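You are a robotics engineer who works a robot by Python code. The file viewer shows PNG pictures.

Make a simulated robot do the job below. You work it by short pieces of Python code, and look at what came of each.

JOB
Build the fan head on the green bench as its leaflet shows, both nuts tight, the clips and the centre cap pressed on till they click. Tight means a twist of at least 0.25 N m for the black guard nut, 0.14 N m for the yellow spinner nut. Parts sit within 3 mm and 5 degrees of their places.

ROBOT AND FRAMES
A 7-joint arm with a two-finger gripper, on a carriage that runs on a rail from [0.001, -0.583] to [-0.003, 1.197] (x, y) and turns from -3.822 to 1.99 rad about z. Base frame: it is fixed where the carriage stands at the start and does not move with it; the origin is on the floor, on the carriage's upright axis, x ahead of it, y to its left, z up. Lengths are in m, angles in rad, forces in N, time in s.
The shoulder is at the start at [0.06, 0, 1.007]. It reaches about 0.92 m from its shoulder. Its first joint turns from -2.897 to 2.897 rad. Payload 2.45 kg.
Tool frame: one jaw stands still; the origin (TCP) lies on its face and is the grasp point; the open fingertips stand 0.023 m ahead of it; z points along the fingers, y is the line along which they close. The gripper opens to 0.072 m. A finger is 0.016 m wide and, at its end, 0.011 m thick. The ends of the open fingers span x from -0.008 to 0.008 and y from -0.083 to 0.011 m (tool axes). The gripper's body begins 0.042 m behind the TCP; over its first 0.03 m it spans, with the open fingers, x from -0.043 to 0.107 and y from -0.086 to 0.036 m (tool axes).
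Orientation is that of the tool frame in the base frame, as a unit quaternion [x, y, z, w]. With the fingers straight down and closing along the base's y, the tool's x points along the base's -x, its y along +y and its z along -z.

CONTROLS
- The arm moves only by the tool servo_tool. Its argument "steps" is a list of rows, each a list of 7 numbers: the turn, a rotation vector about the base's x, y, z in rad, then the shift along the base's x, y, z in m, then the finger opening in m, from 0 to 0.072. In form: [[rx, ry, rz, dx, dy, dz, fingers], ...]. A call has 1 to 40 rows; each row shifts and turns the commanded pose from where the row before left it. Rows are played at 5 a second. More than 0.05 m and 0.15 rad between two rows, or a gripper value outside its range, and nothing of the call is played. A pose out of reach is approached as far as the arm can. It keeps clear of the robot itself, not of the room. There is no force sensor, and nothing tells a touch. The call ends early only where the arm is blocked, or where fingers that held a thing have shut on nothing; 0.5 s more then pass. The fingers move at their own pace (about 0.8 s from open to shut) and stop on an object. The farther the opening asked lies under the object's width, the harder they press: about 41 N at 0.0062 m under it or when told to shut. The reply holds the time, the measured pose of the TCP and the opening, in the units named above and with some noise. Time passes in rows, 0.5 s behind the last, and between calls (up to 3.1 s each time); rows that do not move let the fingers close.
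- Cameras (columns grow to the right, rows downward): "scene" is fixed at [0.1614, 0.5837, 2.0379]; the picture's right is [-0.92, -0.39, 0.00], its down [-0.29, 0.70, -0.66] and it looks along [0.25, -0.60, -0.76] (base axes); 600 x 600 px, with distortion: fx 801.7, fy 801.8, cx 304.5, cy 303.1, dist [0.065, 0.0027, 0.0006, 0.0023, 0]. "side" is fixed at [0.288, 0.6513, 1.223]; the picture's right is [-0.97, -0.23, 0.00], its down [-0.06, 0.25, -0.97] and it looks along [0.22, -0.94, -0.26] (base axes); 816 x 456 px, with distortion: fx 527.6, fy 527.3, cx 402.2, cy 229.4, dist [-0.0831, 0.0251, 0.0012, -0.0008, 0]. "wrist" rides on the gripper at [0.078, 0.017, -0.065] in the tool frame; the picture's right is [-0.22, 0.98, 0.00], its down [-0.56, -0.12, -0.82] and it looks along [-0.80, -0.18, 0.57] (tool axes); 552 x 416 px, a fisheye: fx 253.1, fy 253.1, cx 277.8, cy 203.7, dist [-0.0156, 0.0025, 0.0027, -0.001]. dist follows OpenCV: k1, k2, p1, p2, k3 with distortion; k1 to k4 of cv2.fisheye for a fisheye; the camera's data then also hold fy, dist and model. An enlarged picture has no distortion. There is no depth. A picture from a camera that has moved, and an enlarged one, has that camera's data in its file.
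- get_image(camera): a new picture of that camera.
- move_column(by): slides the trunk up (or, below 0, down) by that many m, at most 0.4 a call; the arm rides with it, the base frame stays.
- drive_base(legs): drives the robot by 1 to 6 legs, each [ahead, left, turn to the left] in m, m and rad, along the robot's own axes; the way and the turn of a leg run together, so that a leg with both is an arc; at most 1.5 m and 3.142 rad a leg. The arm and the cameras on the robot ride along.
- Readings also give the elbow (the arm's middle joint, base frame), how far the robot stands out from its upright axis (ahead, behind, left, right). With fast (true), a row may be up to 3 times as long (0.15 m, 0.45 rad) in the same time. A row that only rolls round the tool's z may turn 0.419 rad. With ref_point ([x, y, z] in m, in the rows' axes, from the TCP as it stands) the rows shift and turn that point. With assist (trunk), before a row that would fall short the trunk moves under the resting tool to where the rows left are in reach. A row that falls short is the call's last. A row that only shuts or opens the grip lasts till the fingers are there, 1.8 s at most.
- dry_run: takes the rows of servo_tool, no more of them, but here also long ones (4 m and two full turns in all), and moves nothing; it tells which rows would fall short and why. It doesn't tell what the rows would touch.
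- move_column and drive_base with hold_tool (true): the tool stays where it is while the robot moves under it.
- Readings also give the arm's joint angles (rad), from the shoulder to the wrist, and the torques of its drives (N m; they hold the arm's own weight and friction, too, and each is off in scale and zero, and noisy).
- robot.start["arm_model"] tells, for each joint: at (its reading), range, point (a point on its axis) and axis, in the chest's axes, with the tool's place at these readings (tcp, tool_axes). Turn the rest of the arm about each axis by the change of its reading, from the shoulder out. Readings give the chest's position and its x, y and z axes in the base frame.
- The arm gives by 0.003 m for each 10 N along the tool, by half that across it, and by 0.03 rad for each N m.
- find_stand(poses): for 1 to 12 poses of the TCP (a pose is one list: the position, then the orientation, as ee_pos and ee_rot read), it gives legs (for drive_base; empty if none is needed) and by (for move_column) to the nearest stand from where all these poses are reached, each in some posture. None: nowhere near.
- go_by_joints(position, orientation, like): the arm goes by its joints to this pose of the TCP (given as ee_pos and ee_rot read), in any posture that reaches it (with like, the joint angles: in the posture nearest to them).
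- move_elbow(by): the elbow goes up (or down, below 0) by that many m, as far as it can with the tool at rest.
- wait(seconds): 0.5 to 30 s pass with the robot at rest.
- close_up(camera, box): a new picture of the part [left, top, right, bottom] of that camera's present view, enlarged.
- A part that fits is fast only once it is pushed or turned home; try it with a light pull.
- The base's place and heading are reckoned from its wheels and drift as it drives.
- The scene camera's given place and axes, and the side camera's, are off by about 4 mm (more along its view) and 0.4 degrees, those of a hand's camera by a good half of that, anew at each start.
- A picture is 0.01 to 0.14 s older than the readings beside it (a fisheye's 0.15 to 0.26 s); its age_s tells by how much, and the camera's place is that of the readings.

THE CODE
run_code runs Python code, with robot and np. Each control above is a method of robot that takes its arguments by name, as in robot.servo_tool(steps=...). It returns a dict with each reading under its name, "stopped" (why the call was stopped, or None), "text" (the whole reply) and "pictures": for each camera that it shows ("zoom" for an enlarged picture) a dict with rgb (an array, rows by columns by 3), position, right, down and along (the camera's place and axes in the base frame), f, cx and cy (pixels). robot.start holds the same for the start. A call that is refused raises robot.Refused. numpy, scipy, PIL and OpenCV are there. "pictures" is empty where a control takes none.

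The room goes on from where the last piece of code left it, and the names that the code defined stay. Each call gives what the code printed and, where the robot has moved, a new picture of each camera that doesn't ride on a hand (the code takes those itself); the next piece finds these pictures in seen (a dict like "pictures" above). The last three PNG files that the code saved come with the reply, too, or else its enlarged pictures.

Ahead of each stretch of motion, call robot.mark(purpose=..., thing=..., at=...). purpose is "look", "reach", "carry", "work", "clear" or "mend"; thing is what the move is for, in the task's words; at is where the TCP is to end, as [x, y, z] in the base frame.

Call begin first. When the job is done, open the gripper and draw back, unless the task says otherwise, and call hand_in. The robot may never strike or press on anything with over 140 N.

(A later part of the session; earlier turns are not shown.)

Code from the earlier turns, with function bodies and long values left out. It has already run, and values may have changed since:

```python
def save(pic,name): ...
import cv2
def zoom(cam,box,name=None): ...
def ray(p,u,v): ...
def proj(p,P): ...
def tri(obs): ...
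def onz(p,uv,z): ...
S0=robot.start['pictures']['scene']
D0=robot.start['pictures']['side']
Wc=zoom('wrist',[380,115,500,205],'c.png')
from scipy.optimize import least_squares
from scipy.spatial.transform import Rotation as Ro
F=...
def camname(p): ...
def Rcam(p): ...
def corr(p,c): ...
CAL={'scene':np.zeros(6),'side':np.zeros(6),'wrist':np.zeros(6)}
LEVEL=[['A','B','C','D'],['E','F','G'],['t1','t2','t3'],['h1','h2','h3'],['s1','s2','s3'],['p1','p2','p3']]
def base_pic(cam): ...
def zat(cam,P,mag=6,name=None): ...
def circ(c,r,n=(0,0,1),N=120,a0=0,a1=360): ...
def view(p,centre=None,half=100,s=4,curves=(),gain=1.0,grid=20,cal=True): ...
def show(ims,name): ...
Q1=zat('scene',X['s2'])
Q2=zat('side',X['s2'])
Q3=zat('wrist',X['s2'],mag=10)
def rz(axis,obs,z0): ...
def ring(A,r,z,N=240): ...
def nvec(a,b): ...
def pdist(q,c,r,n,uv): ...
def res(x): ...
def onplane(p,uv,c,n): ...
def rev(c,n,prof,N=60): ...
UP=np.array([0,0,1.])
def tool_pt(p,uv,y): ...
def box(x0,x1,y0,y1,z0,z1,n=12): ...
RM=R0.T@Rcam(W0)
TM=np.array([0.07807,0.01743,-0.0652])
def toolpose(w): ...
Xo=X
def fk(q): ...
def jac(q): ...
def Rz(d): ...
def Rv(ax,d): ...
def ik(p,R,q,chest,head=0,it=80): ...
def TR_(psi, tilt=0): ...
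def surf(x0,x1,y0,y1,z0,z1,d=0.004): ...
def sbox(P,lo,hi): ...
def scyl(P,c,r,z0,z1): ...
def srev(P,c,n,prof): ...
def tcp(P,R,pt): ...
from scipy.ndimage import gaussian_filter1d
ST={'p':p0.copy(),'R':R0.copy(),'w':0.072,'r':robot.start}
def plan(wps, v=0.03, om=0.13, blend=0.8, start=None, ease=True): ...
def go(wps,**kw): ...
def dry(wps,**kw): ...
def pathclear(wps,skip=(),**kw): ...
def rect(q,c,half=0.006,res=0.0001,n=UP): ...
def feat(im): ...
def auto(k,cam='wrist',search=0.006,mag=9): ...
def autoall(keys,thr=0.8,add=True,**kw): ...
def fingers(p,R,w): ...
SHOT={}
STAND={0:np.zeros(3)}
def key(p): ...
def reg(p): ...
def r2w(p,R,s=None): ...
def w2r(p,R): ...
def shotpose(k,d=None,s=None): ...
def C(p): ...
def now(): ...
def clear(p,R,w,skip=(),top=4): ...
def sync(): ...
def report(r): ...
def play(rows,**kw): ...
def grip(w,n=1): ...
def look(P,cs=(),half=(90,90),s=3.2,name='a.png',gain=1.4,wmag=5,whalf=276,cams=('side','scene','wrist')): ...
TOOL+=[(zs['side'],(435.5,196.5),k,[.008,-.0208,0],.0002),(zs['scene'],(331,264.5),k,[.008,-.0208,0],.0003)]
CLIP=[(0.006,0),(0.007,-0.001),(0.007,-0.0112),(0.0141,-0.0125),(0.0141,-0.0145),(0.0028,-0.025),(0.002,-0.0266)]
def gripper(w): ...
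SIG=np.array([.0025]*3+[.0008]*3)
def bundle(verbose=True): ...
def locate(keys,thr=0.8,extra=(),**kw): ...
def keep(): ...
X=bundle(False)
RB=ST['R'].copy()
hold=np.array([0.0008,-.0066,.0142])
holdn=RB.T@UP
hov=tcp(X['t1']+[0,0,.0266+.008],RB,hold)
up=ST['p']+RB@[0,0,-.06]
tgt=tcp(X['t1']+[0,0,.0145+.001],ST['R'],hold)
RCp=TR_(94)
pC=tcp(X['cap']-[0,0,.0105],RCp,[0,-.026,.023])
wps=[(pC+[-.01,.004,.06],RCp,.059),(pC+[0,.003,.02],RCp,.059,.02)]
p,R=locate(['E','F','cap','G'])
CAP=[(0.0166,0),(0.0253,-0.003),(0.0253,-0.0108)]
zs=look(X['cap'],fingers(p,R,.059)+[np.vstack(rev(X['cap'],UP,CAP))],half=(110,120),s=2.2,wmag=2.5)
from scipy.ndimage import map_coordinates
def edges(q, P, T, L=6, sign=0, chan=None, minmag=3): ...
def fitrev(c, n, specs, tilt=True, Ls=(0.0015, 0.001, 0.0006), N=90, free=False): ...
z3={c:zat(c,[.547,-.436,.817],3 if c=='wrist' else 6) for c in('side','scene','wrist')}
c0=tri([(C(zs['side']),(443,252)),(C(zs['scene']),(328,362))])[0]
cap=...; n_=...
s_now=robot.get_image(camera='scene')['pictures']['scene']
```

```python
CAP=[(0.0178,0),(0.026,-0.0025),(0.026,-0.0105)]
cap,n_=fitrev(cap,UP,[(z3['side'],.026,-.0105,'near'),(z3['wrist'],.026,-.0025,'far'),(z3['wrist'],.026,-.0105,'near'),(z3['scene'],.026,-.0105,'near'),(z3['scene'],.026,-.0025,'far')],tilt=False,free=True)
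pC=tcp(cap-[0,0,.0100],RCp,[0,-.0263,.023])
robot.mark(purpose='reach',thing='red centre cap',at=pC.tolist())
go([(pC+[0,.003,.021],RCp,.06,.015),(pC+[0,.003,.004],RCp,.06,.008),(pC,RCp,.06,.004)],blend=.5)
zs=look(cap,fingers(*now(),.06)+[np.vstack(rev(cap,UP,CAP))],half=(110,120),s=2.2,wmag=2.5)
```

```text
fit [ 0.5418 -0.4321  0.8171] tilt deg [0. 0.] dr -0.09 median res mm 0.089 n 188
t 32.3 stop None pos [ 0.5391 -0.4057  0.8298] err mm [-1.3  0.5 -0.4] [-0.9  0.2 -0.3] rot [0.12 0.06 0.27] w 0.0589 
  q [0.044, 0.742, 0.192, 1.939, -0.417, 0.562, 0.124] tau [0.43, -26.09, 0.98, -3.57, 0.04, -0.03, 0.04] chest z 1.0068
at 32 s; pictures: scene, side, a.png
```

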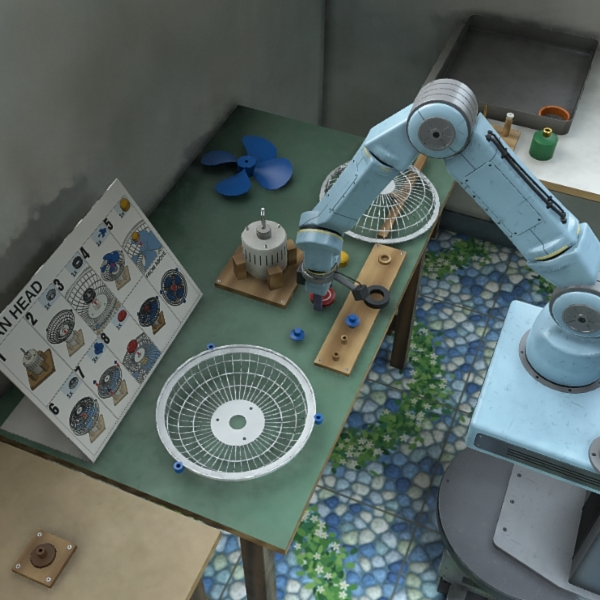

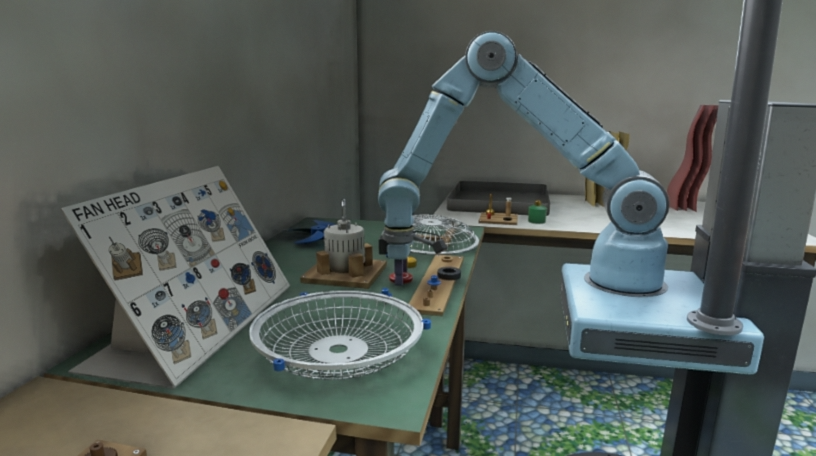

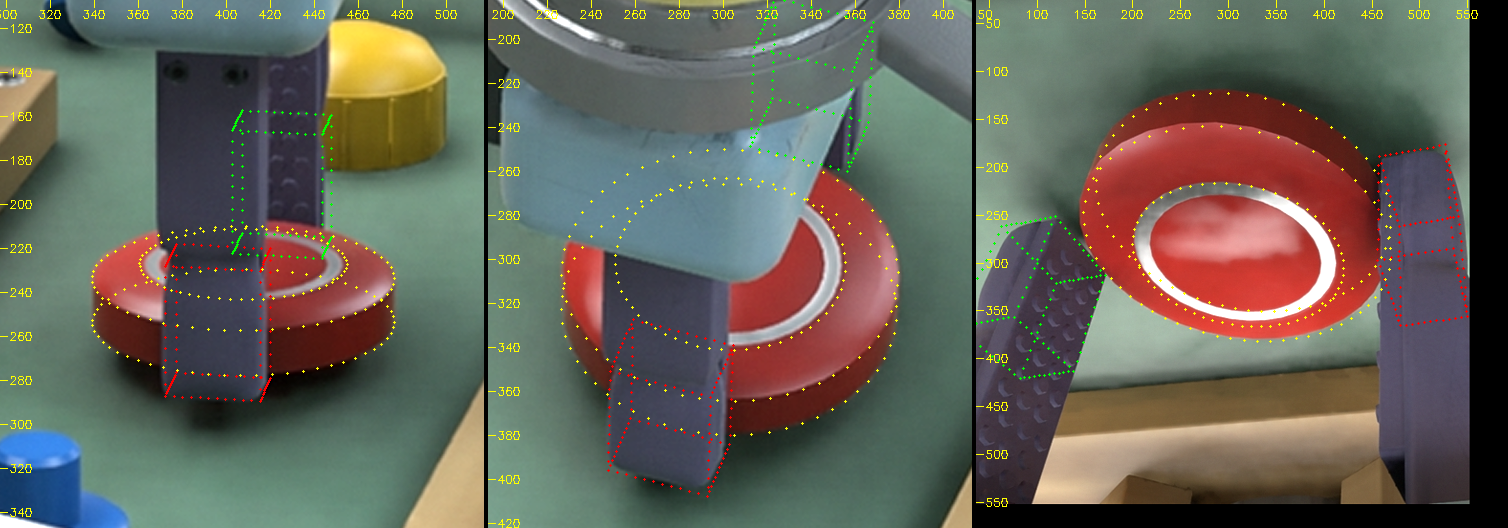

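```python
play(grip(.048,1))
holdc=np.array([0,-.0256,.013]);RH=TR_(165)
hov=tcp(X['holder']+[0,0,.0175+.007],RH,holdc)
wps=[(pC+[0,0,.035],RCp,None,.015),([.49,-.53,.885],TR_(135),None),(hov+[0,0,.02],RH,None),(hov,RH,None,.012)]
pathclear(wps,skip=['cap'])
robot.mark(purpose='carry',thing='red centre cap, to its holder out of the way of the rear guard',at=(hov-[0,0,.013]).tolist())
go(wps)
p,R=locate(['A','B','C','D','E','F','t2','t3'])
zs={c:zat(c,p+R@holdc,3 if c=='wrist' else 6) for c in('side','scene','wrist')}
cap,n_=fitrev(p+R@holdc,UP,[(zs['side'],.026,-.0105,'near'),(zs['wrist'],.026,-.0025,'far'),(zs['wrist'],.026,-.0105,'near'),(zs['scene'],.026,-.0105,'near'),(zs['side'],.026,-.0025,'near')])
print(R.T@(cap-p),cap-X['holder'])
zs=look(cap-[0,0,.01],fingers(p,R,.051)+[np.vstack(rev(cap,n_,CAP)),circ(X['holder'],.008,N=30)],half=(110,120),s=2.2,wmag=2.5)
```

```text
t 33.1 stop None pos [ 0.539  -0.4057  0.8297] err mm [-1.3  0.5 -0.5] [-0.9  0.2 -0.4] rot [0.12 0.06 0.27] w 0.0503 
  q [0.044, 0.742, 0.192, 1.939, -0.417, 0.562, 0.124] tau [0.35, -26.44, 0.92, -3.47, -0.02, -0.08, 0.06] chest z 1.0068
19 [((7.1, 'fix', 'table'), 0), ((7.5, 'fix', 'table'), 1), ((11.2, 'fix', 'table'), 2), ((21.4, 'fix', 'table'), 3)]
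t 36.9 stop None pos [ 0.4345 -0.5739  0.855 ] err mm [ 0.3  0.2 -0.5] [-0.1 -1.  -0.2] rot [ 0.17 -0.1   0.08] w 0.0503 
  q [0.677, 0.609, 0.459, 2.243, -0.784, 0.485, -1.112] tau [0.91, -21.69, 2.01, -2.58, 0.09, -0.13, -0.05] chest z 1.0068
A 0.18 [4.1 5.4] | B 0.68 [0.6 1.3] | C 0.61 [-0.8  0.4] | D 0.77 [-0.9  0.6] | E 0.29 [-2.8  0.7] | F 0.09 [-5.3 -6. ] | t2 0.34 [5.5 6. ] | t3 0.42 [-1.8  6. ] | 
shot corr [-0.07  0.04 -0.03] [0.  0.5 0.1] vs cmd [-0.  -0.5 -0.1] [ 0.1  -0.06  0.05] cost 0.9
fit [ 0.4597 -0.5796  0.8433] tilt deg [ 0.49 -0.04] dr -0.0 median res mm 0.078 n 192
[-0.00044893 -0.02591276  0.01183134] [ 0.00040433 -0.00012274  0.02556965]
at 37 s; pictures: scene, side, a.png
```

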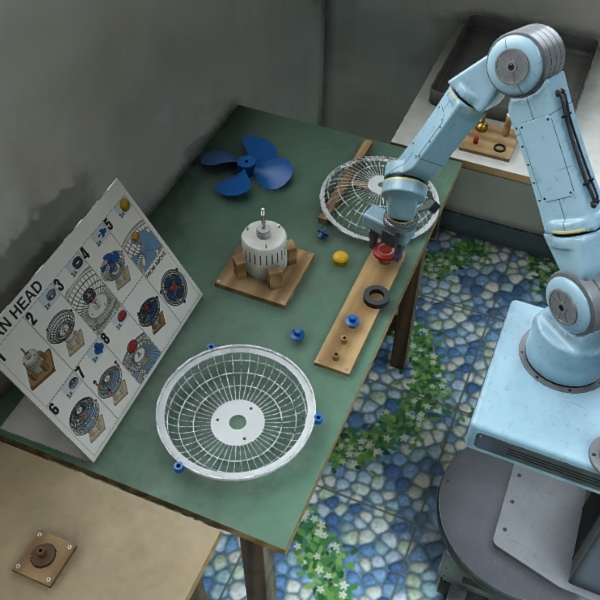

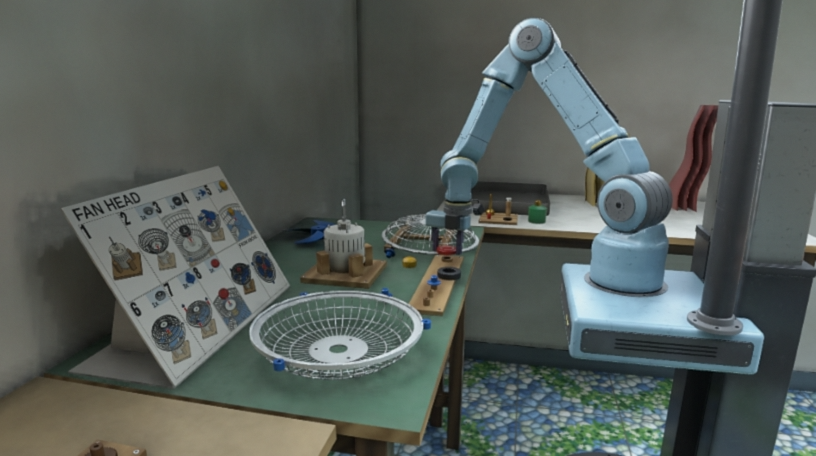

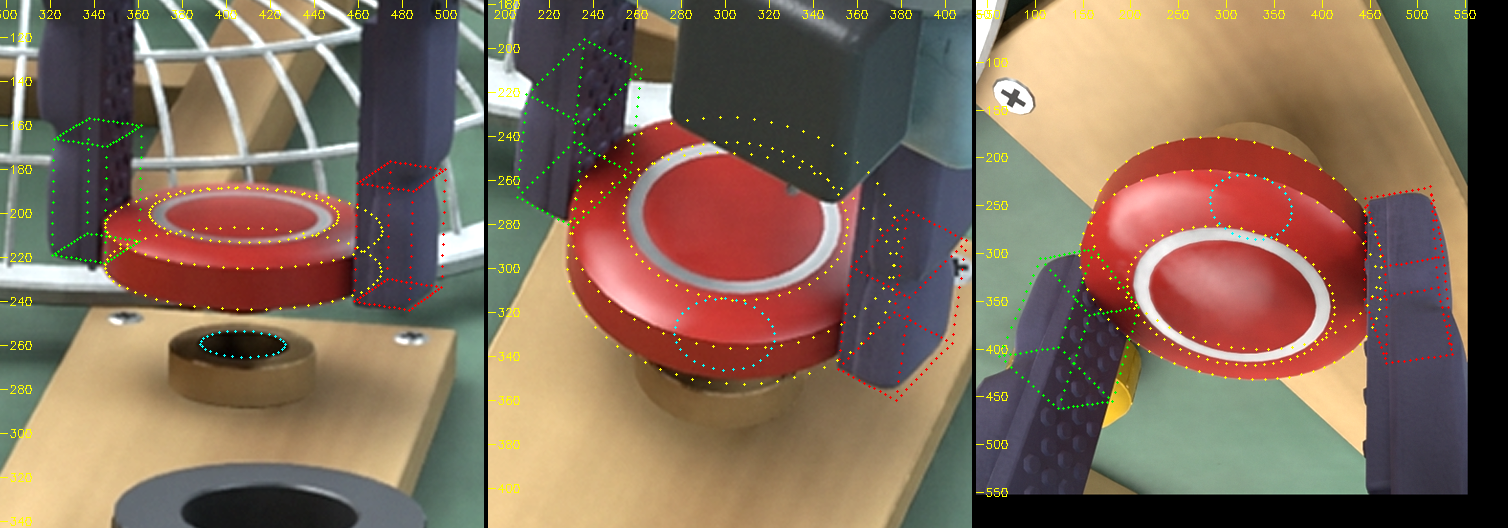

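```python
tgt=ST['p']+[-.0004,.0001,-.0144]
go([(tgt,None,None,.006)],blend=.5)
robot.mark(purpose='clear',thing='red centre cap',at=(tgt+[0,0,.03]).tolist())
play(grip(.06)+plan([(tgt+RH@[0,.002,-.003],None,.06,.004),(tgt+RH@[0,.003,-.025],None,.06,.015)],blend=.4)[0])
CN=X['clipC']-X['clipCp'];CN/=np.linalg.norm(CN)
RL=TR_(169.6,-23);pL=tcp(X['clipC'],RL,[-.001,-.0078,.0205])
robot.mark(purpose='reach',thing='blue clip lying on its side',at=pL.tolist())
pre=pL+RL@[0,.002,-.022]
wps=[(ST['p']+[.03,0,.018],TR_(167,-4),.022),(pre+RL@[0,0,-.035],RL,.022),(pre,RL,.022,.015)];pathclear(wps);print(clear(pL,RL,.022));go(wps)
p,R=locate(['A','B','C','D','E','F'],thr=.7)
zs=look(X['clipC']-CN*.008,fingers(p,R,.022)+[np.vstack(rev(X['clipC'],CN,CLIP))],half=(70,90))
```

```text
t 38.2 stop None pos [ 0.4345 -0.5726  0.84  ] err mm [-0.4 -0.6 -2. ] [ 0.3  0.2 -0.8] rot [ 0.18 -0.03  0.09] w 0.0503 
  q [0.648, 0.639, 0.419, 2.248, -0.805, 0.44, -1.07] tau [1.47, -22.13, 1.48, -3.45, -0.14, -0.23, 0.07] chest z 1.0068
t 40.0 stop None pos [ 0.4312 -0.5731  0.8655] err mm [-0.  -0.3  0.1] [-0.  -1.1 -0.3] rot [ 0.19 -0.12  0.21] w 0.0595 
  q [0.703, 0.583, 0.487, 2.25, -0.763, 0.511, -1.143] tau [0.31, -20.72, 2.23, -3.12, 0.07, -0.13, 0.0] chest z 1.0068
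14 [((8.4, 'box', 'motor'), 10), ((8.7, 'box', 'motor'), 11), ((10.0, 'box', 'motor'), 12), ((10.1, 'box', 'motor'), 13)]
[(0.8, 'fix', 'table'), (0.8, 'mov', 'table'), (12.4, 'box', 'blocks'), (18.1, 'box', 'motor')]
t 43.0 stop None pos [ 0.6061 -0.5743  0.8435] err mm [ 0.3  0.2 -0.3] [-0.  -0.1 -1.9] rot [0.14 0.29 0.06] w 0.0218 
  q [0.26, 0.873, 0.258, 1.625, -1.084, 1.038, -1.164] tau [0.22, -29.67, 1.39, -4.05, -0.24, -0.12, 0.13] chest z 1.007
A 0.43 [0.3 0.1] | B 0.71 [0.6 0.2] | C 0.67 [-0.3  1.3] | E 0.22 [ 3.  -0.9] | F 0.29 [3.8 3.2] | 
shot corr [-0.08 -0.12  0.05] [-0.3 -0.1  0.8] vs cmd [-0.3 -0.2 -1.1] [0.06 0.16 0.1 ] cost 2.8
at 43 s; pictures: scene, side, a.png
```

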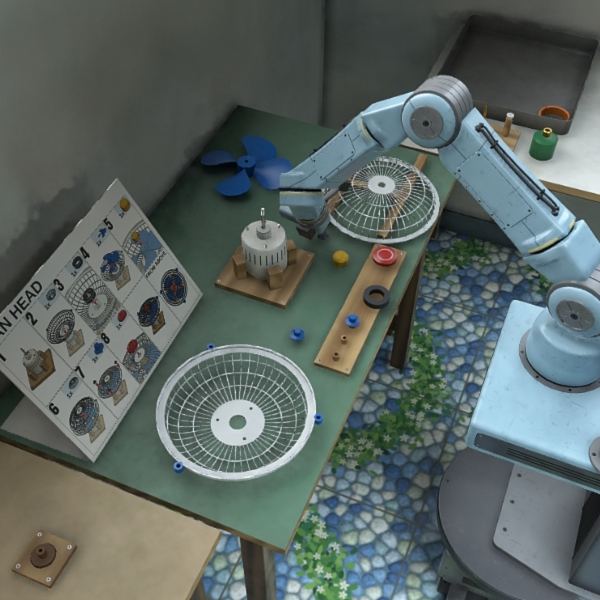

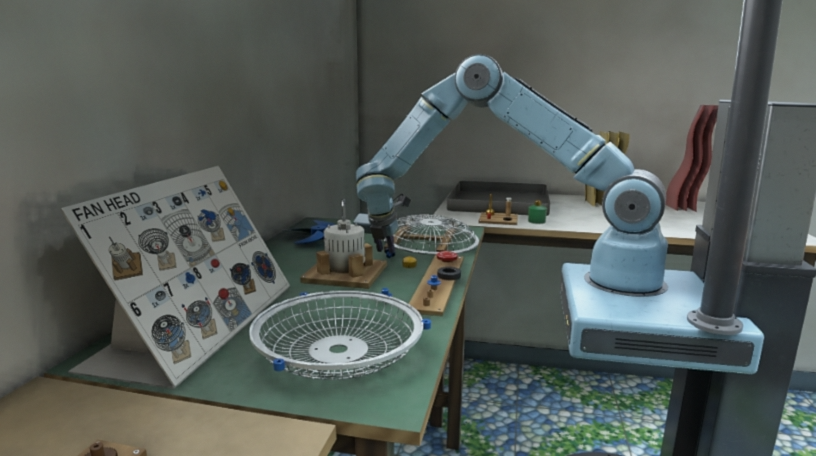

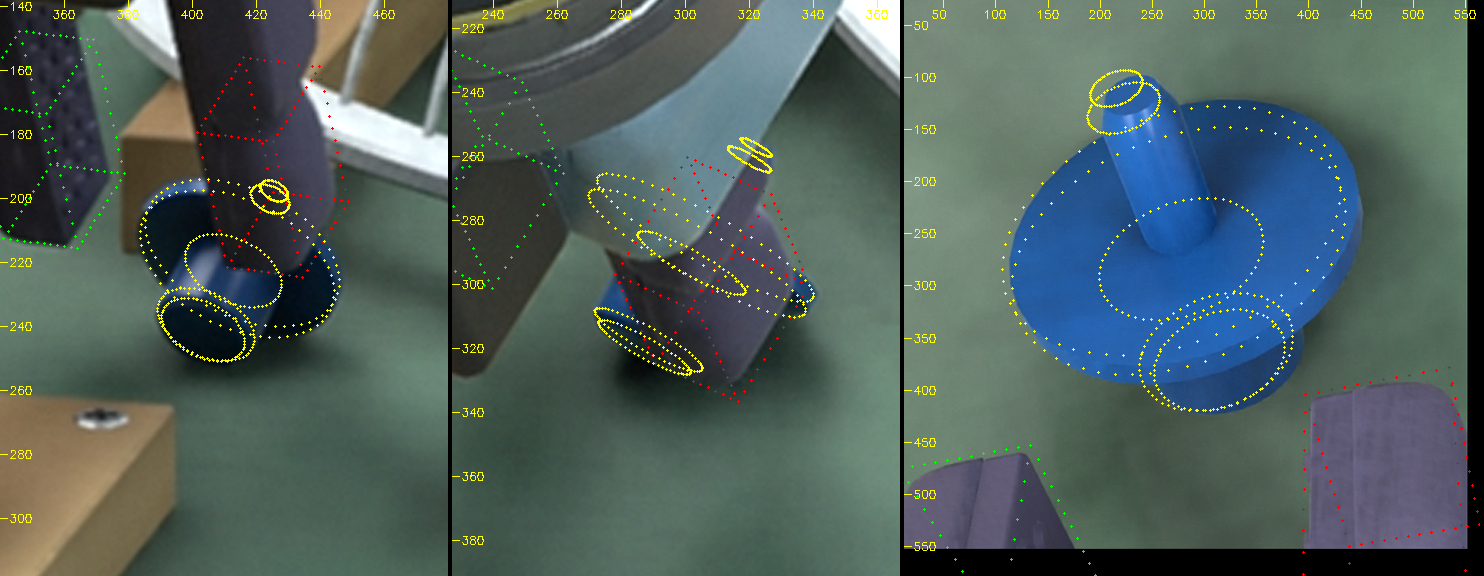

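```python
ST['p']=ST['p']+RL@[0,-.001,0]+[0,0,-.0006]
go([(pL+RL@[0,.0015,-.004],RL,.022,.007),(pL,RL,.022,.003)],blend=.6)
play(grip(.0095))
p,R=ST['p'],ST['R']
zs=look(X['clipC']-CN*.008,fingers(p,R,.0127)+[np.vstack(rev(X['clipC'],CN,CLIP))],half=(70,90))
```

```text
t 44.5 stop None pos [ 0.6054 -0.5829  0.8243] err mm [-1.2  1.3 -0.5] [-1.1  0.1 -0.9] rot [0.16 0.29 0.11] w 0.0218 
  q [0.265, 0.908, 0.244, 1.621, -1.094, 1.0, -1.14] tau [0.67, -30.93, 0.98, -3.69, -0.15, 0.07, 0.16] chest z 1.007
t 45.6 stop None pos [ 0.6049 -0.5826  0.8237] err mm [-1.7  1.  -0.5] [-1.7  0.4 -1.4] rot [0.14 0.19 0.04] w 0.0128 
  q [0.265, 0.906, 0.244, 1.623, -1.094, 0.998, -1.138] tau [0.41, -31.72, 0.85, -4.34, -0.25, 0.04, 0.12] chest z 1.007
at 46 s; pictures: scene, side, a.png
```

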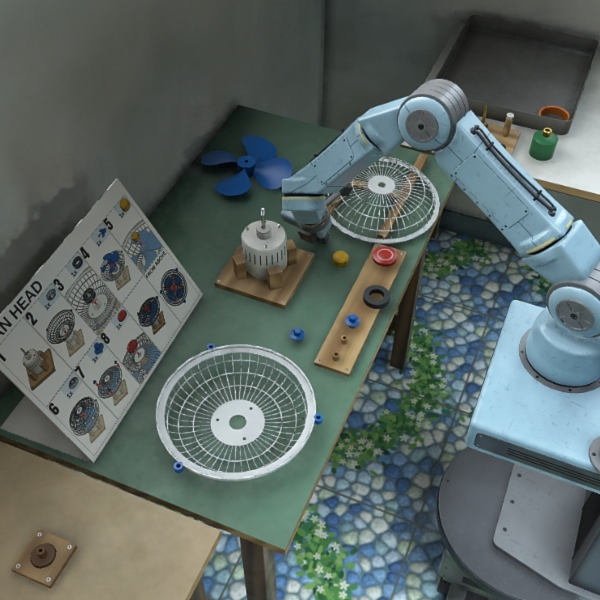

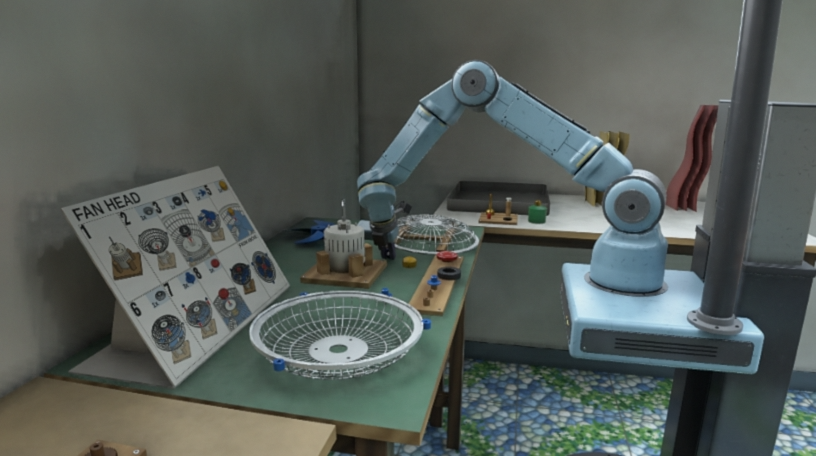

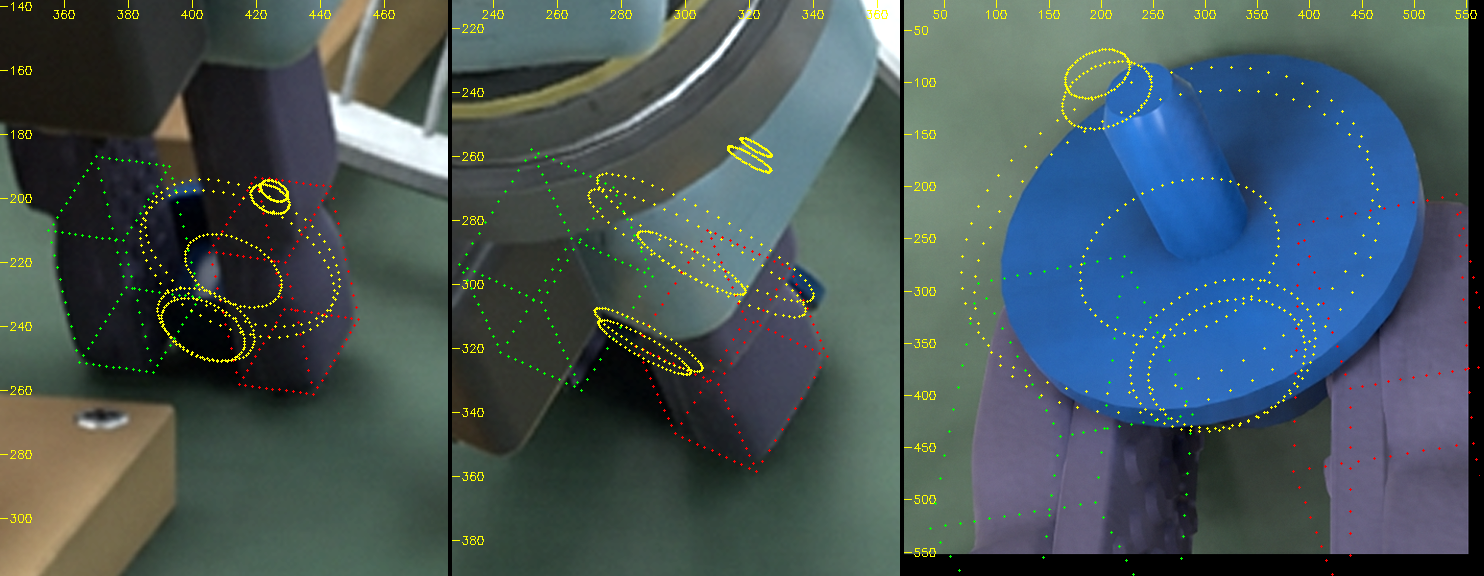

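```python
hold=np.array([-.001,-.0066,.0205]);holdn=RL.T@CN
RS=TR_(180,37);n_=RS@holdn;print(np.degrees(np.arccos(n_[2])))
ZT=0.7996
low=min(c[:,2].min() for c in rev([0,0,0],n_,CLIP));pS=tcp([.545,-.262,ZT-low+.001],RS,hold)
wps=[(pL+[-.003,.004,.03],TR_(169.6,-19),None,.012),([.54,-.54,.92],TR_(172,-5),None),([.515,-.38,.93],TR_(176,20),None),(pS+[0,0,.045],RS,None),(pS+[0,0,.008],RS,None,.015)]
pathclear(wps,skip=['cap','table']);print(clear(pS,RS,.022,skip=['cap']));dry(wps)
robot.mark(purpose='carry',thing='blue clip, out of the way of the rear guard',at=pS.tolist())
go(wps)
p,R=locate(['h1','h2','h3','s1','s2','s3'],thr=.8)
zs=look(p+R@hold-[0,0,.01],fingers(p,R,.0127)+[np.vstack(rev(p+R@hold,R@holdn,CLIP))],half=(70,90))
```

```text
59.290853375374994
23 [((12.4, 'box', 'blocks'), 0), ((12.5, 'box', 'blocks'), 1), ((13.8, 'box', 'blocks'), 2), ((15.2, 'cam', 'board'), 22)]
[(9.0, 'cam', 'board'), (12.7, 'fix', 'table'), (12.7, 'mov', 'table'), (15.4, 'cam', 'table')]
22 every row is in reach
t 50.3 stop None pos [ 0.5376 -0.275   0.8426] err mm [-0.7 -0.5 -0.6] [-0.8  0.2 -1.2] rot [-0.13  0.08 -0.07] w 0.0128 
  q [0.483, 1.03, 0.916, 1.937, -0.405, 0.419, -1.316] tau [0.03, -26.54, 6.53, -2.19, 0.29, -0.55, -0.06] chest z 1.0055
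h1 0.46 [-5.8  0.4] | h2 0.3 [-6.  6.] | h3 0.29 [ 6. -6.] | s1 0.33 [5.5 2.3] | s2 0.4 [-0.2  6. ] | s3 0.34 [-6.  6.] | 
shot corr [ 0.05 -0.03  0.03] [ 0.4 -0.1  0.6] vs cmd [-0.4  0.1 -0.6] [-0.08  0.05 -0.04] cost 1.2
at 50 s; pictures: scene, side, a.png
```

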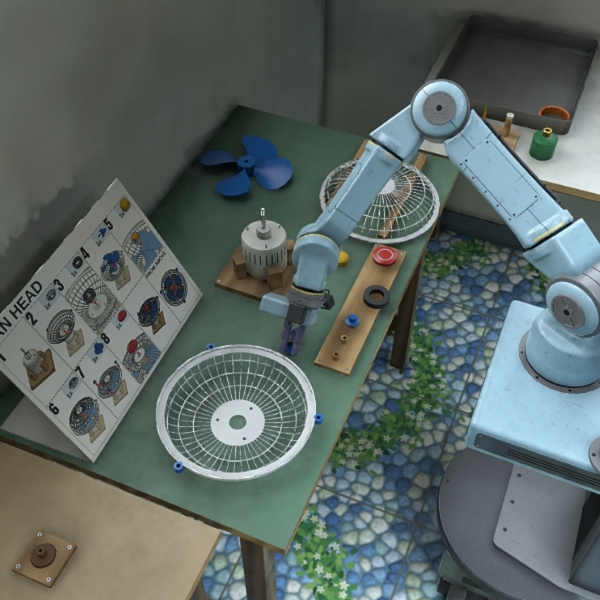

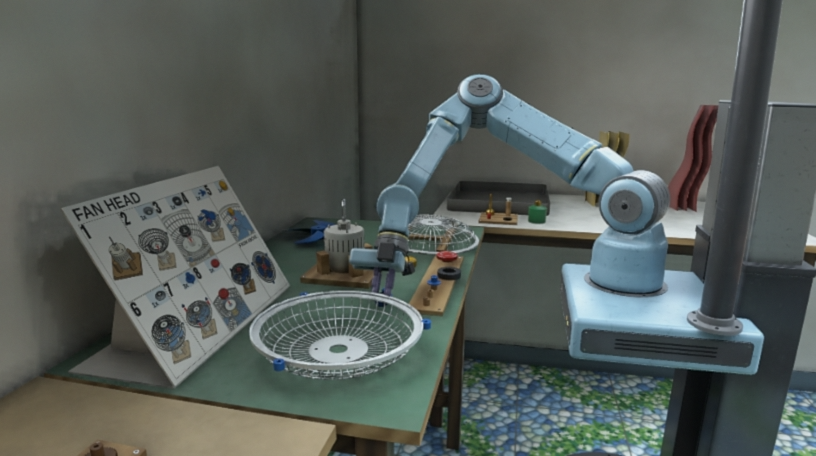

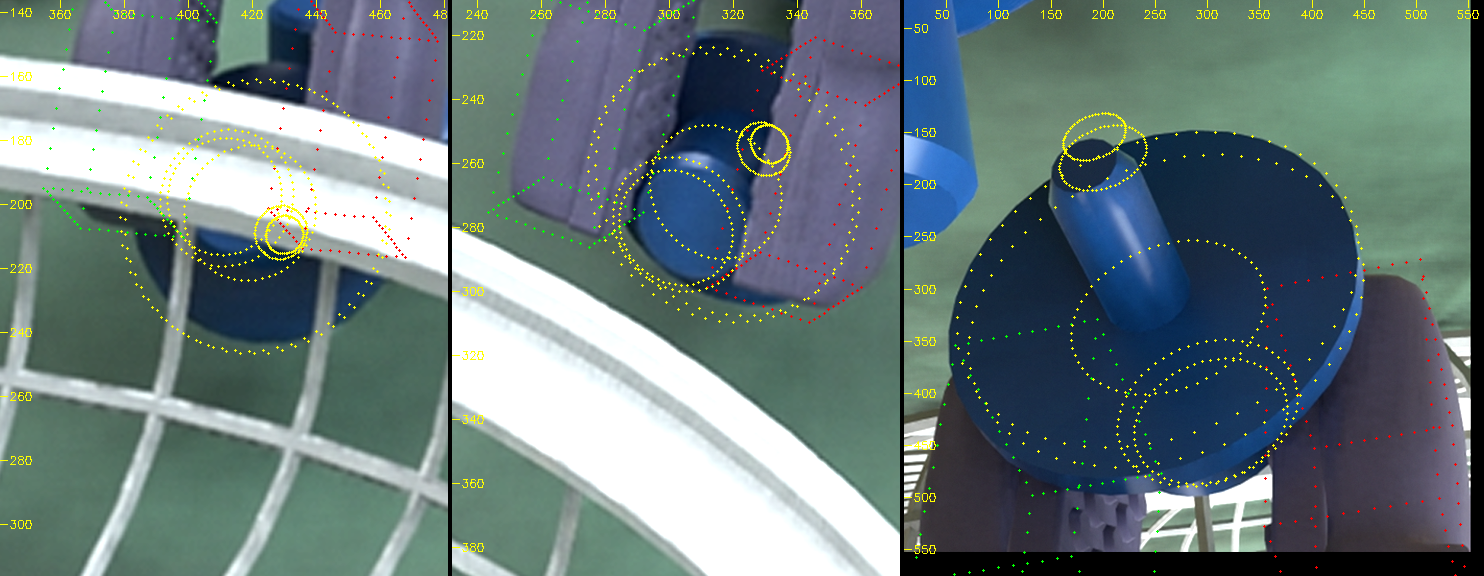

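```python
k=reg(base_pic('wrist'))
tgt=pS-[0,0,.001]
go([(tgt,None,None,.004)],blend=.5)
robot.mark(purpose='clear',thing='blue clip',at=(tgt+[0,0,.03]).tolist())
play(grip(.024)+plan([(tgt+RS@[0,.003,-.001],None,.024,.003),(tgt+RS@[-.006,.004,-.022],None,.024,.012)],blend=.4)[0])
RC=(X['s1']+X['s2']+X['s3'])/3;d=X['s2']-RC;az=np.degrees(np.arctan2(d[1],d[0]))%360;print(RC,az,np.linalg.norm(d))
RG=TR_(az);pG=tcp(X['s2']-[0,0,.0135],RG,[0,-.008,.023])
robot.mark(purpose='reach',thing='rear guard',at=pG.tolist())
pre=pG+RG@[0,.003,-.026]
wps=[(ST['p']+[-.025,.01,.07],TR_(184,25),.042),(pre+[0,0,.025],RG,.042),(pre,RG,.042,.015)];pathclear(wps,skip=['cap']);go(wps)
p,R=locate(['h1','h2','h3','s1','s2','s3','A','B'],thr=.8)
RREV=[(.1403,.0004),(.1255,-.0047),(.048,-.0474),(.0158,-.0474)]
zs=look(X['s2']+[.01,0,0],fingers(p,R,.042)+[np.vstack(rev(RC,UP,RREV,360)),circ(X['s2'],.0075)],half=(100,110),s=2.4,wmag=3)
zs2=look(np.array([.545,-.27,.81]),half=(70,70),name='b.png',cams=('side','scene'))
```

```text
t 51.4 stop None pos [ 0.5368 -0.2745  0.8342] err mm [-1.5 -0.7  0.4] [-1.6  0.7 -0.7] rot [ 0.01  0.01 -0.03] w 0.0128 
  q [0.476, 1.044, 0.904, 1.937, -0.408, 0.403, -1.316] tau [0.4, -25.62, 6.25, -1.79, 0.13, -0.51, 0.0] chest z 1.0056
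t 53.2 stop None pos [ 0.5328 -0.283   0.8543] err mm [-0.7 -1.  -0.1] [-1.6  0.5 -1.7] rot [ 0.02  0.01 -0.05] w 0.0235 
  q [0.515, 1.005, 0.937, 1.958, -0.403, 0.436, -1.325] tau [0.03, -25.79, 6.62, -2.29, 0.27, -0.35, -0.11] chest z 1.0055
[ 0.57039892 -0.09835614  0.85005219] 195.36633107843335 0.14656844120006596
15 [((18.5, 'mov', 'rear'), 14), ((18.9, 'mov', 'rear'), 13), ((22.2, 'mov', 'rear'), 12), ((25.0, 'mov', 'rear'), 2)]
t 56.3 stop None pos [ 0.4168 -0.1404  0.8845] err mm [-0.9 -0.7 -1.4] [-1.7 -0.3 -1.1] rot [ 0.22 -0.04  0.16] w 0.0416 
  q [-0.33, 0.675, 0.534, 1.953, -0.742, 0.764, -0.833] tau [0.9, -24.55, 2.8, -3.21, 0.0, -0.27, -0.04] chest z 1.0055
h1 0.99 [-0.9  1. ] | h2 0.99 [-0.7  1.4] | h3 0.99 [-0.3  1. ] | s2 0.92 [0.6 0.2] | s3 0.68 [-0.5 -1.2] | 
shot corr [-0.18 -0.08 -0.26] [-1.1 -1.3  1.4] vs cmd [-2.8 -1.7  0.3] [ 0.04 -0.13 -0.11] cost 17.5
at 56 s; pictures: scene, side, a.png, b.png
```

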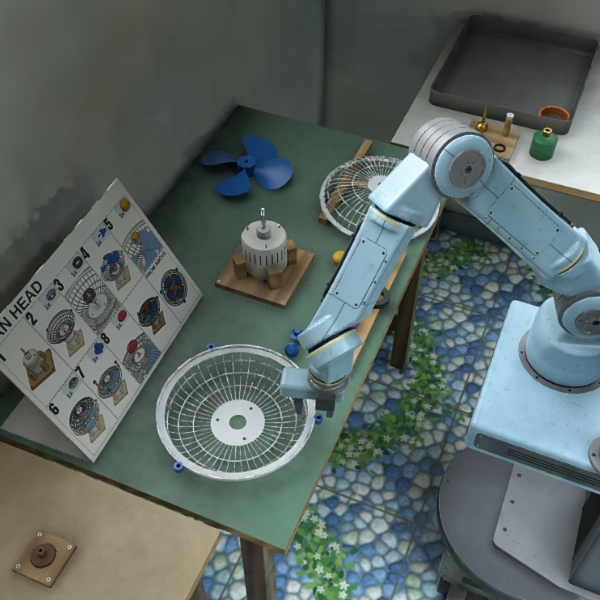

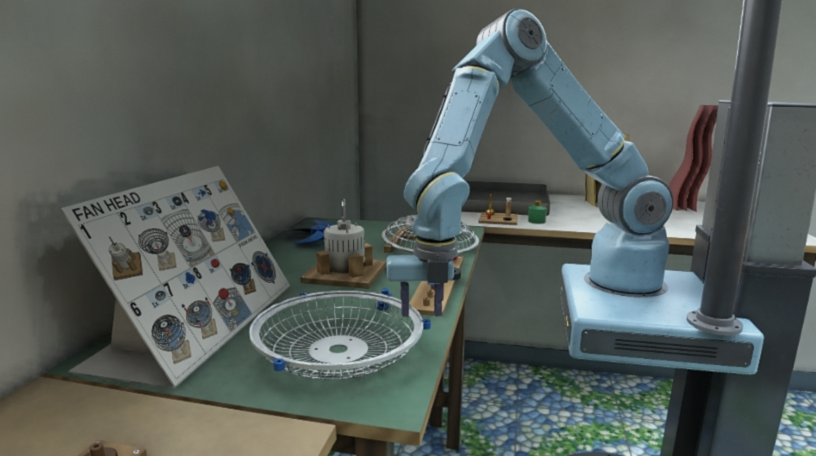

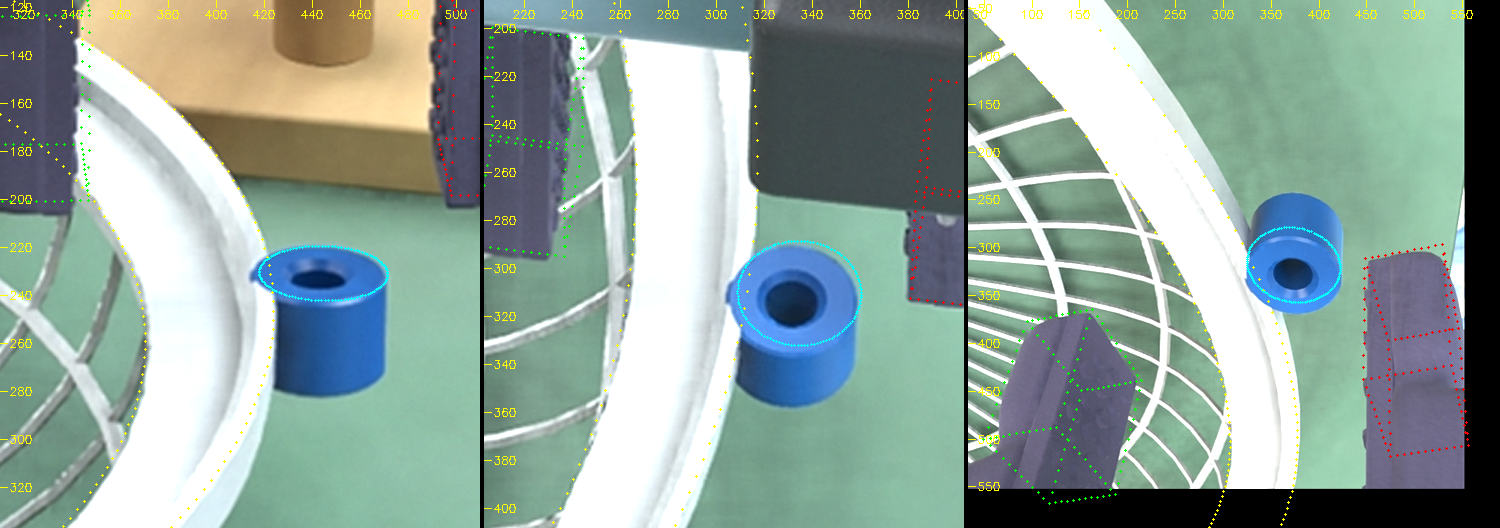

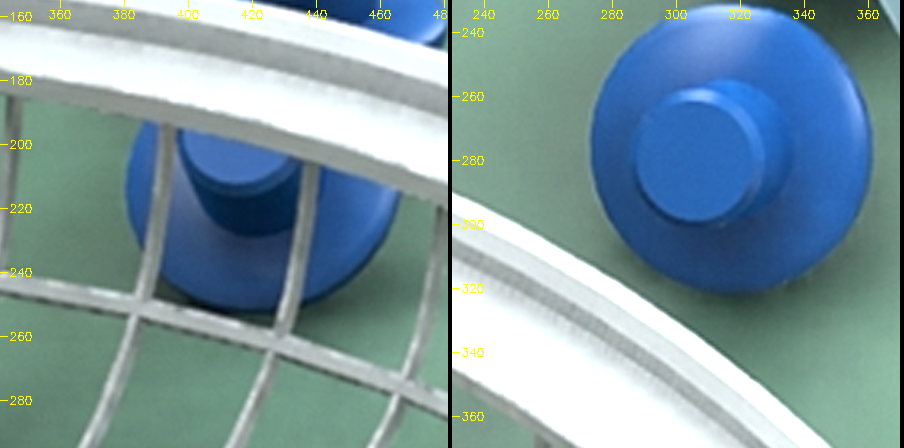

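```python
k=reg(base_pic('wrist'));ST['obs']['s2']=(zs['wrist'],(374.5,328));keep()
for n in('s1','s3'): F[n]=[o for o in F[n] if camname(o[0])!='wrist' or o[0] is Wc]
F['s2']=[(Q1,(295.8,301.3)),(Q2,(408.3,225)),(Q3,(249.5,295.3)),F['s2'][-1]]
TOOL+=[(zs['side'],(339.5,206),k,[-.008,-.042,0],.0002),(zs['side'],(494.5,203),k,[-.008,0,0],.0002),(zs['scene'],(230.5,297),k,[-.008,-.042,0],.0003),(zs['scene'],(380,315),k,[-.008,0,0],.0003)]
X=bundle();sync()
RC=(X['s1']+X['s2']+X['s3'])/3;HC=(X['h1']+X['h2']+X['h3'])/3;d=X['s2']-HC;az=np.degrees(np.arctan2(d[1],d[0]))%360;print(RC,HC,az)
RG=TR_(az);pG=tcp(X['s2']-[0,0,.0135],RG,[0,-.008,.023])
go([(pG+RG@[0,.0025,-.005],RG,.042,.008),(pG,RG,.042,.003)],blend=.6)
play(grip(.02))
p,R=locate(['h1','h2','h3'])
zs=look(X['s2']+[.01,0,0],fingers(p,R,.027)+[np.vstack(rev(RC,UP,RREV,360)),circ(X['s2'],.0075)],half=(100,110),s=2.4,wmag=3)
```

```text
cost 72.5 n 443 tipz 0.0227 {'scene': ([0.12, 0.16, -0.38], [3.5, 3.8, -1.3]), 'side': ([-0.1, 0.07, -0.02], [1.2, 2.0, -2.2]), 'wrist': ([0.1, 0.06, 0.1], [0.6, 2.1, -0.5])}
 shot [ 0.03  0.11 -0.04] [-0.  -0.2 -0. ]
 shot [ 0.1  -0.04  0.16] [ 0.3  1.2 -0.1]
 shot [ 0.01 -0.04 -0.04] [-0.7 -1.   0.1]
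 shot [-0.04 -0.08 -0.15] [-0.2 -0.3  0. ]
 stands {0: [0.0, 0.0, 0.0], 1: [0.0, 0.2, -2.8]} shaft [ 0.6811 -0.4567  0.9791]
{'A': [0.4854, -0.2791, 0.8102], 'B': [0.4296, -0.2793, 0.8102], 'C': [0.4868, -0.615, 0.8102], 'D': [0.4309, -0.6152, 0.8102], 'E': [0.6094, -0.5285, 0.814], 'F': [0.609, -0.385, 0.814], 'G': [0.7526, -0.3843, 0.8139], 'shaft': [0.6811, -0.4567, 0.9791], 't1': [0.458, -0.3835, 0.8233], 't2': [0.4577, -0.3395, 0.8233], 't3': [0.4577, -0.2957, 0.8233], 'cap': [0.5611, -0.4549, 0.8172], 'h1': [0.6055, -0.0878, 0.8027], 'h2': [0.5603, -0.1329, 0.8027], 'h3': [0.5435, -0.0713, 0.8027], 's1': [0.6736, -0.2004, 0.8502], 's2': [0.429, -0.1357, 0.8503], 's3': [0.6071, 0.0435, 0.8502], 'blade': [0.8595, -0.7365, 0.8312], 'front': [0.529, -0.7474, 0.8636], 'p1': [0.7182, -0.4571, 0.9164], 'p2': [0.6626, -0.4891, 0.9163], 'p3': [0.6621, -0.4245, 0.9163], 'nut': [0.438, -0.4686, 0.824], 'clipA': [0.5476, -0.3184, 0.8262], 'clipB': [0.7482, -0.4087, 0.8404], 'holder': [0.4587, -0.5791, 0.8178], 'spin': [0.5468, -0.5481, 0.8142], 'clipC': [0.6122, -0.591, 0.8059], 'clipCp': [0.608, -0.6137, 0.8189]}
sync [-2.1 -0.7 -1.1] [ 0.18 -0.12 -0.01]
[ 0.56990481 -0.09754071  0.85022753] [ 0.56976891 -0.09731008  0.80268496] 195.25834164598592
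t 58.0 stop None pos [ 0.4221 -0.1366  0.8602] err mm [ 1.   0.7 -0.9] [0.8 1.2 0.5] rot [-0.07  0.46  0.34] w 0.0416 
  q [-0.351, 0.731, 0.504, 1.936, -0.759, 0.728, -0.806] tau [0.31, -25.55, 2.92, -3.43, -0.01, -0.35, 0.13] chest z 1.0055
t 58.8 stop None pos [ 0.4222 -0.1372  0.86  ] err mm [ 1.   1.  -0.5] [0.9 0.6 0.3] rot [ 0.1  -0.    0.33] w 0.0279 
  q [-0.354, 0.728, 0.501, 1.941, -0.764, 0.719, -0.799] tau [0.48, -25.16, 1.97, -3.06, 0.03, -0.01, 0.06] chest z 1.0056
h1 0.98 [2.9 3. ] | h2 0.99 [1.8 2.4] | h3 0.99 [1.8 3.1] | 
shot corr [-0.09  0.12 -0.15] [-0.3 -0.8 -1.1] vs cmd [ 0.6 -0.1 -0.9] [0.01 0.12 0.18] cost 4.9
at 59 s; pictures: scene, side, a.png
```

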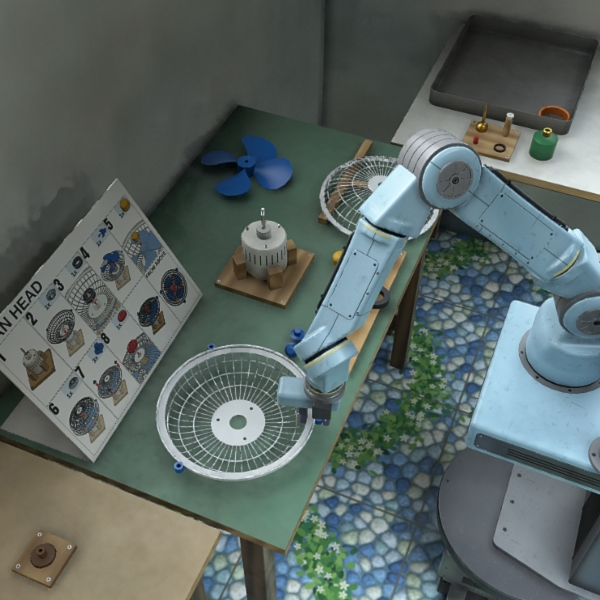

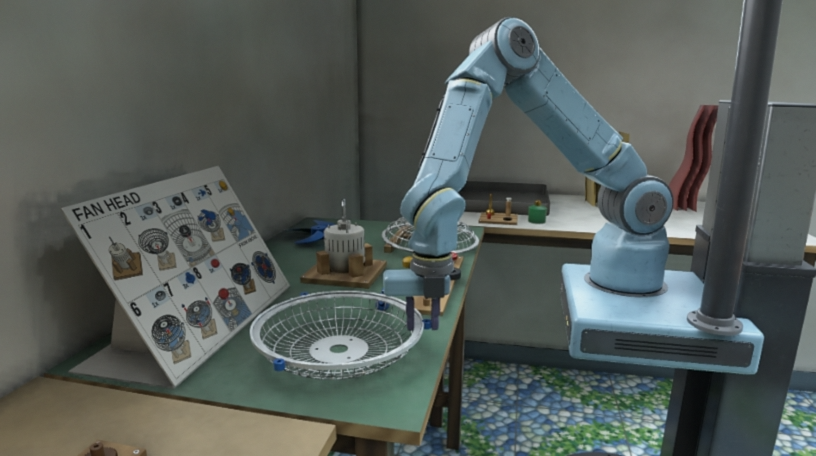

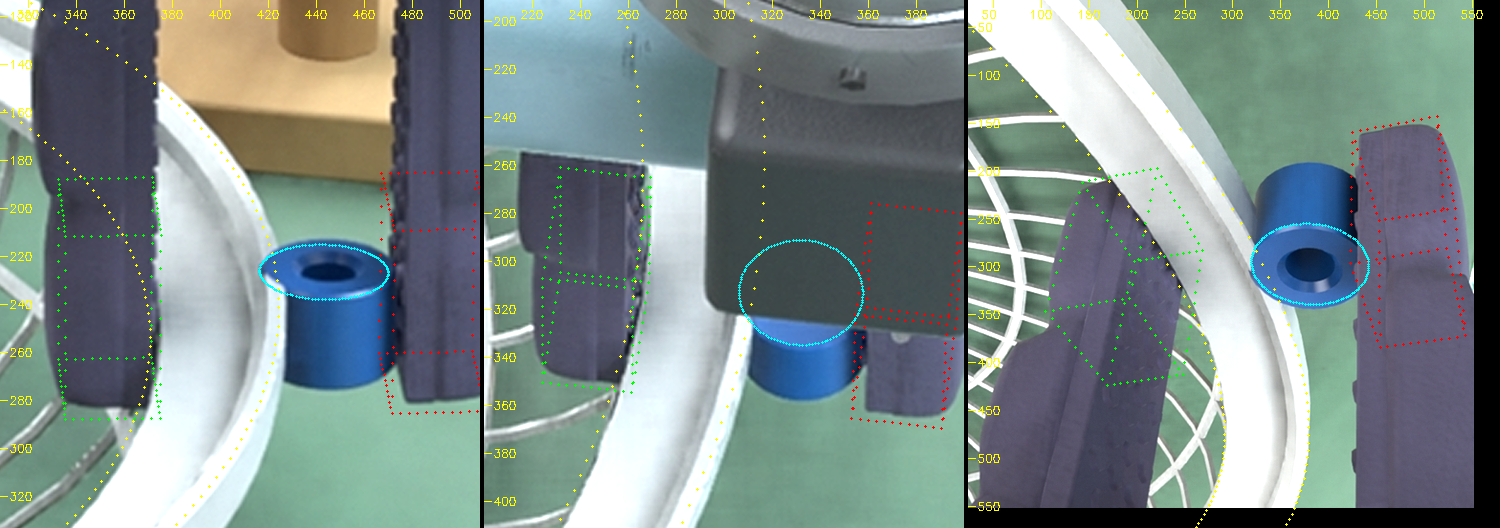

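```python
pG0,RG0=ST['p'].copy(),ST['R'].copy()
robot.mark(purpose='carry',thing='rear guard',at=[.527,-.457,.971])
go([(pG0+[0,0,.01],None,None,.005),(pG0+[0,0,.09],None,None,.018)],blend=.8)
GK=['h1','h2','h3','s1','s3'];GP={k:X[k]-HC for k in GK+['s2']}
def guardcurves(c,Rg):
    n=Rg[:,2];return [np.vstack(rev(c,n,[(.1403,.0479),(.1255,.0428)],240)),np.vstack(rev(c,n,[(.05,0),(.0158,0)],80))]+[np.vstack([circ(c+Rg@GP[k],.003 if k[0]=='h' else .0075,n,24) for k in GP])]
c=HC+[0,0,.09];cs=guardcurves(c,np.eye(3))
za=zat('side',c+[0,0,.02],3.5);zb=zat('scene',c+[0,0,.02],3)
show(view(za,None,(408,226),1.6,cs,grid=50),'a.png');show(view(zb,None,300,1.6,cs,grid=50),'b.png')
```

```text
t 61.4 stop None pos [ 0.4225 -0.1371  0.9499] err mm [ 1.2  0.8 -0.5] [1.2 0.7 0.1] rot [-0.11  0.56 -0.11] w 0.0274 
  q [-0.276, 0.579, 0.604, 1.88, -0.684, 0.96, -0.986] tau [0.23, -24.3, 3.19, -4.8, -0.08, -0.36, -0.01] chest z 1.0055
at 61 s; pictures: scene, side, a.png, b.png
```

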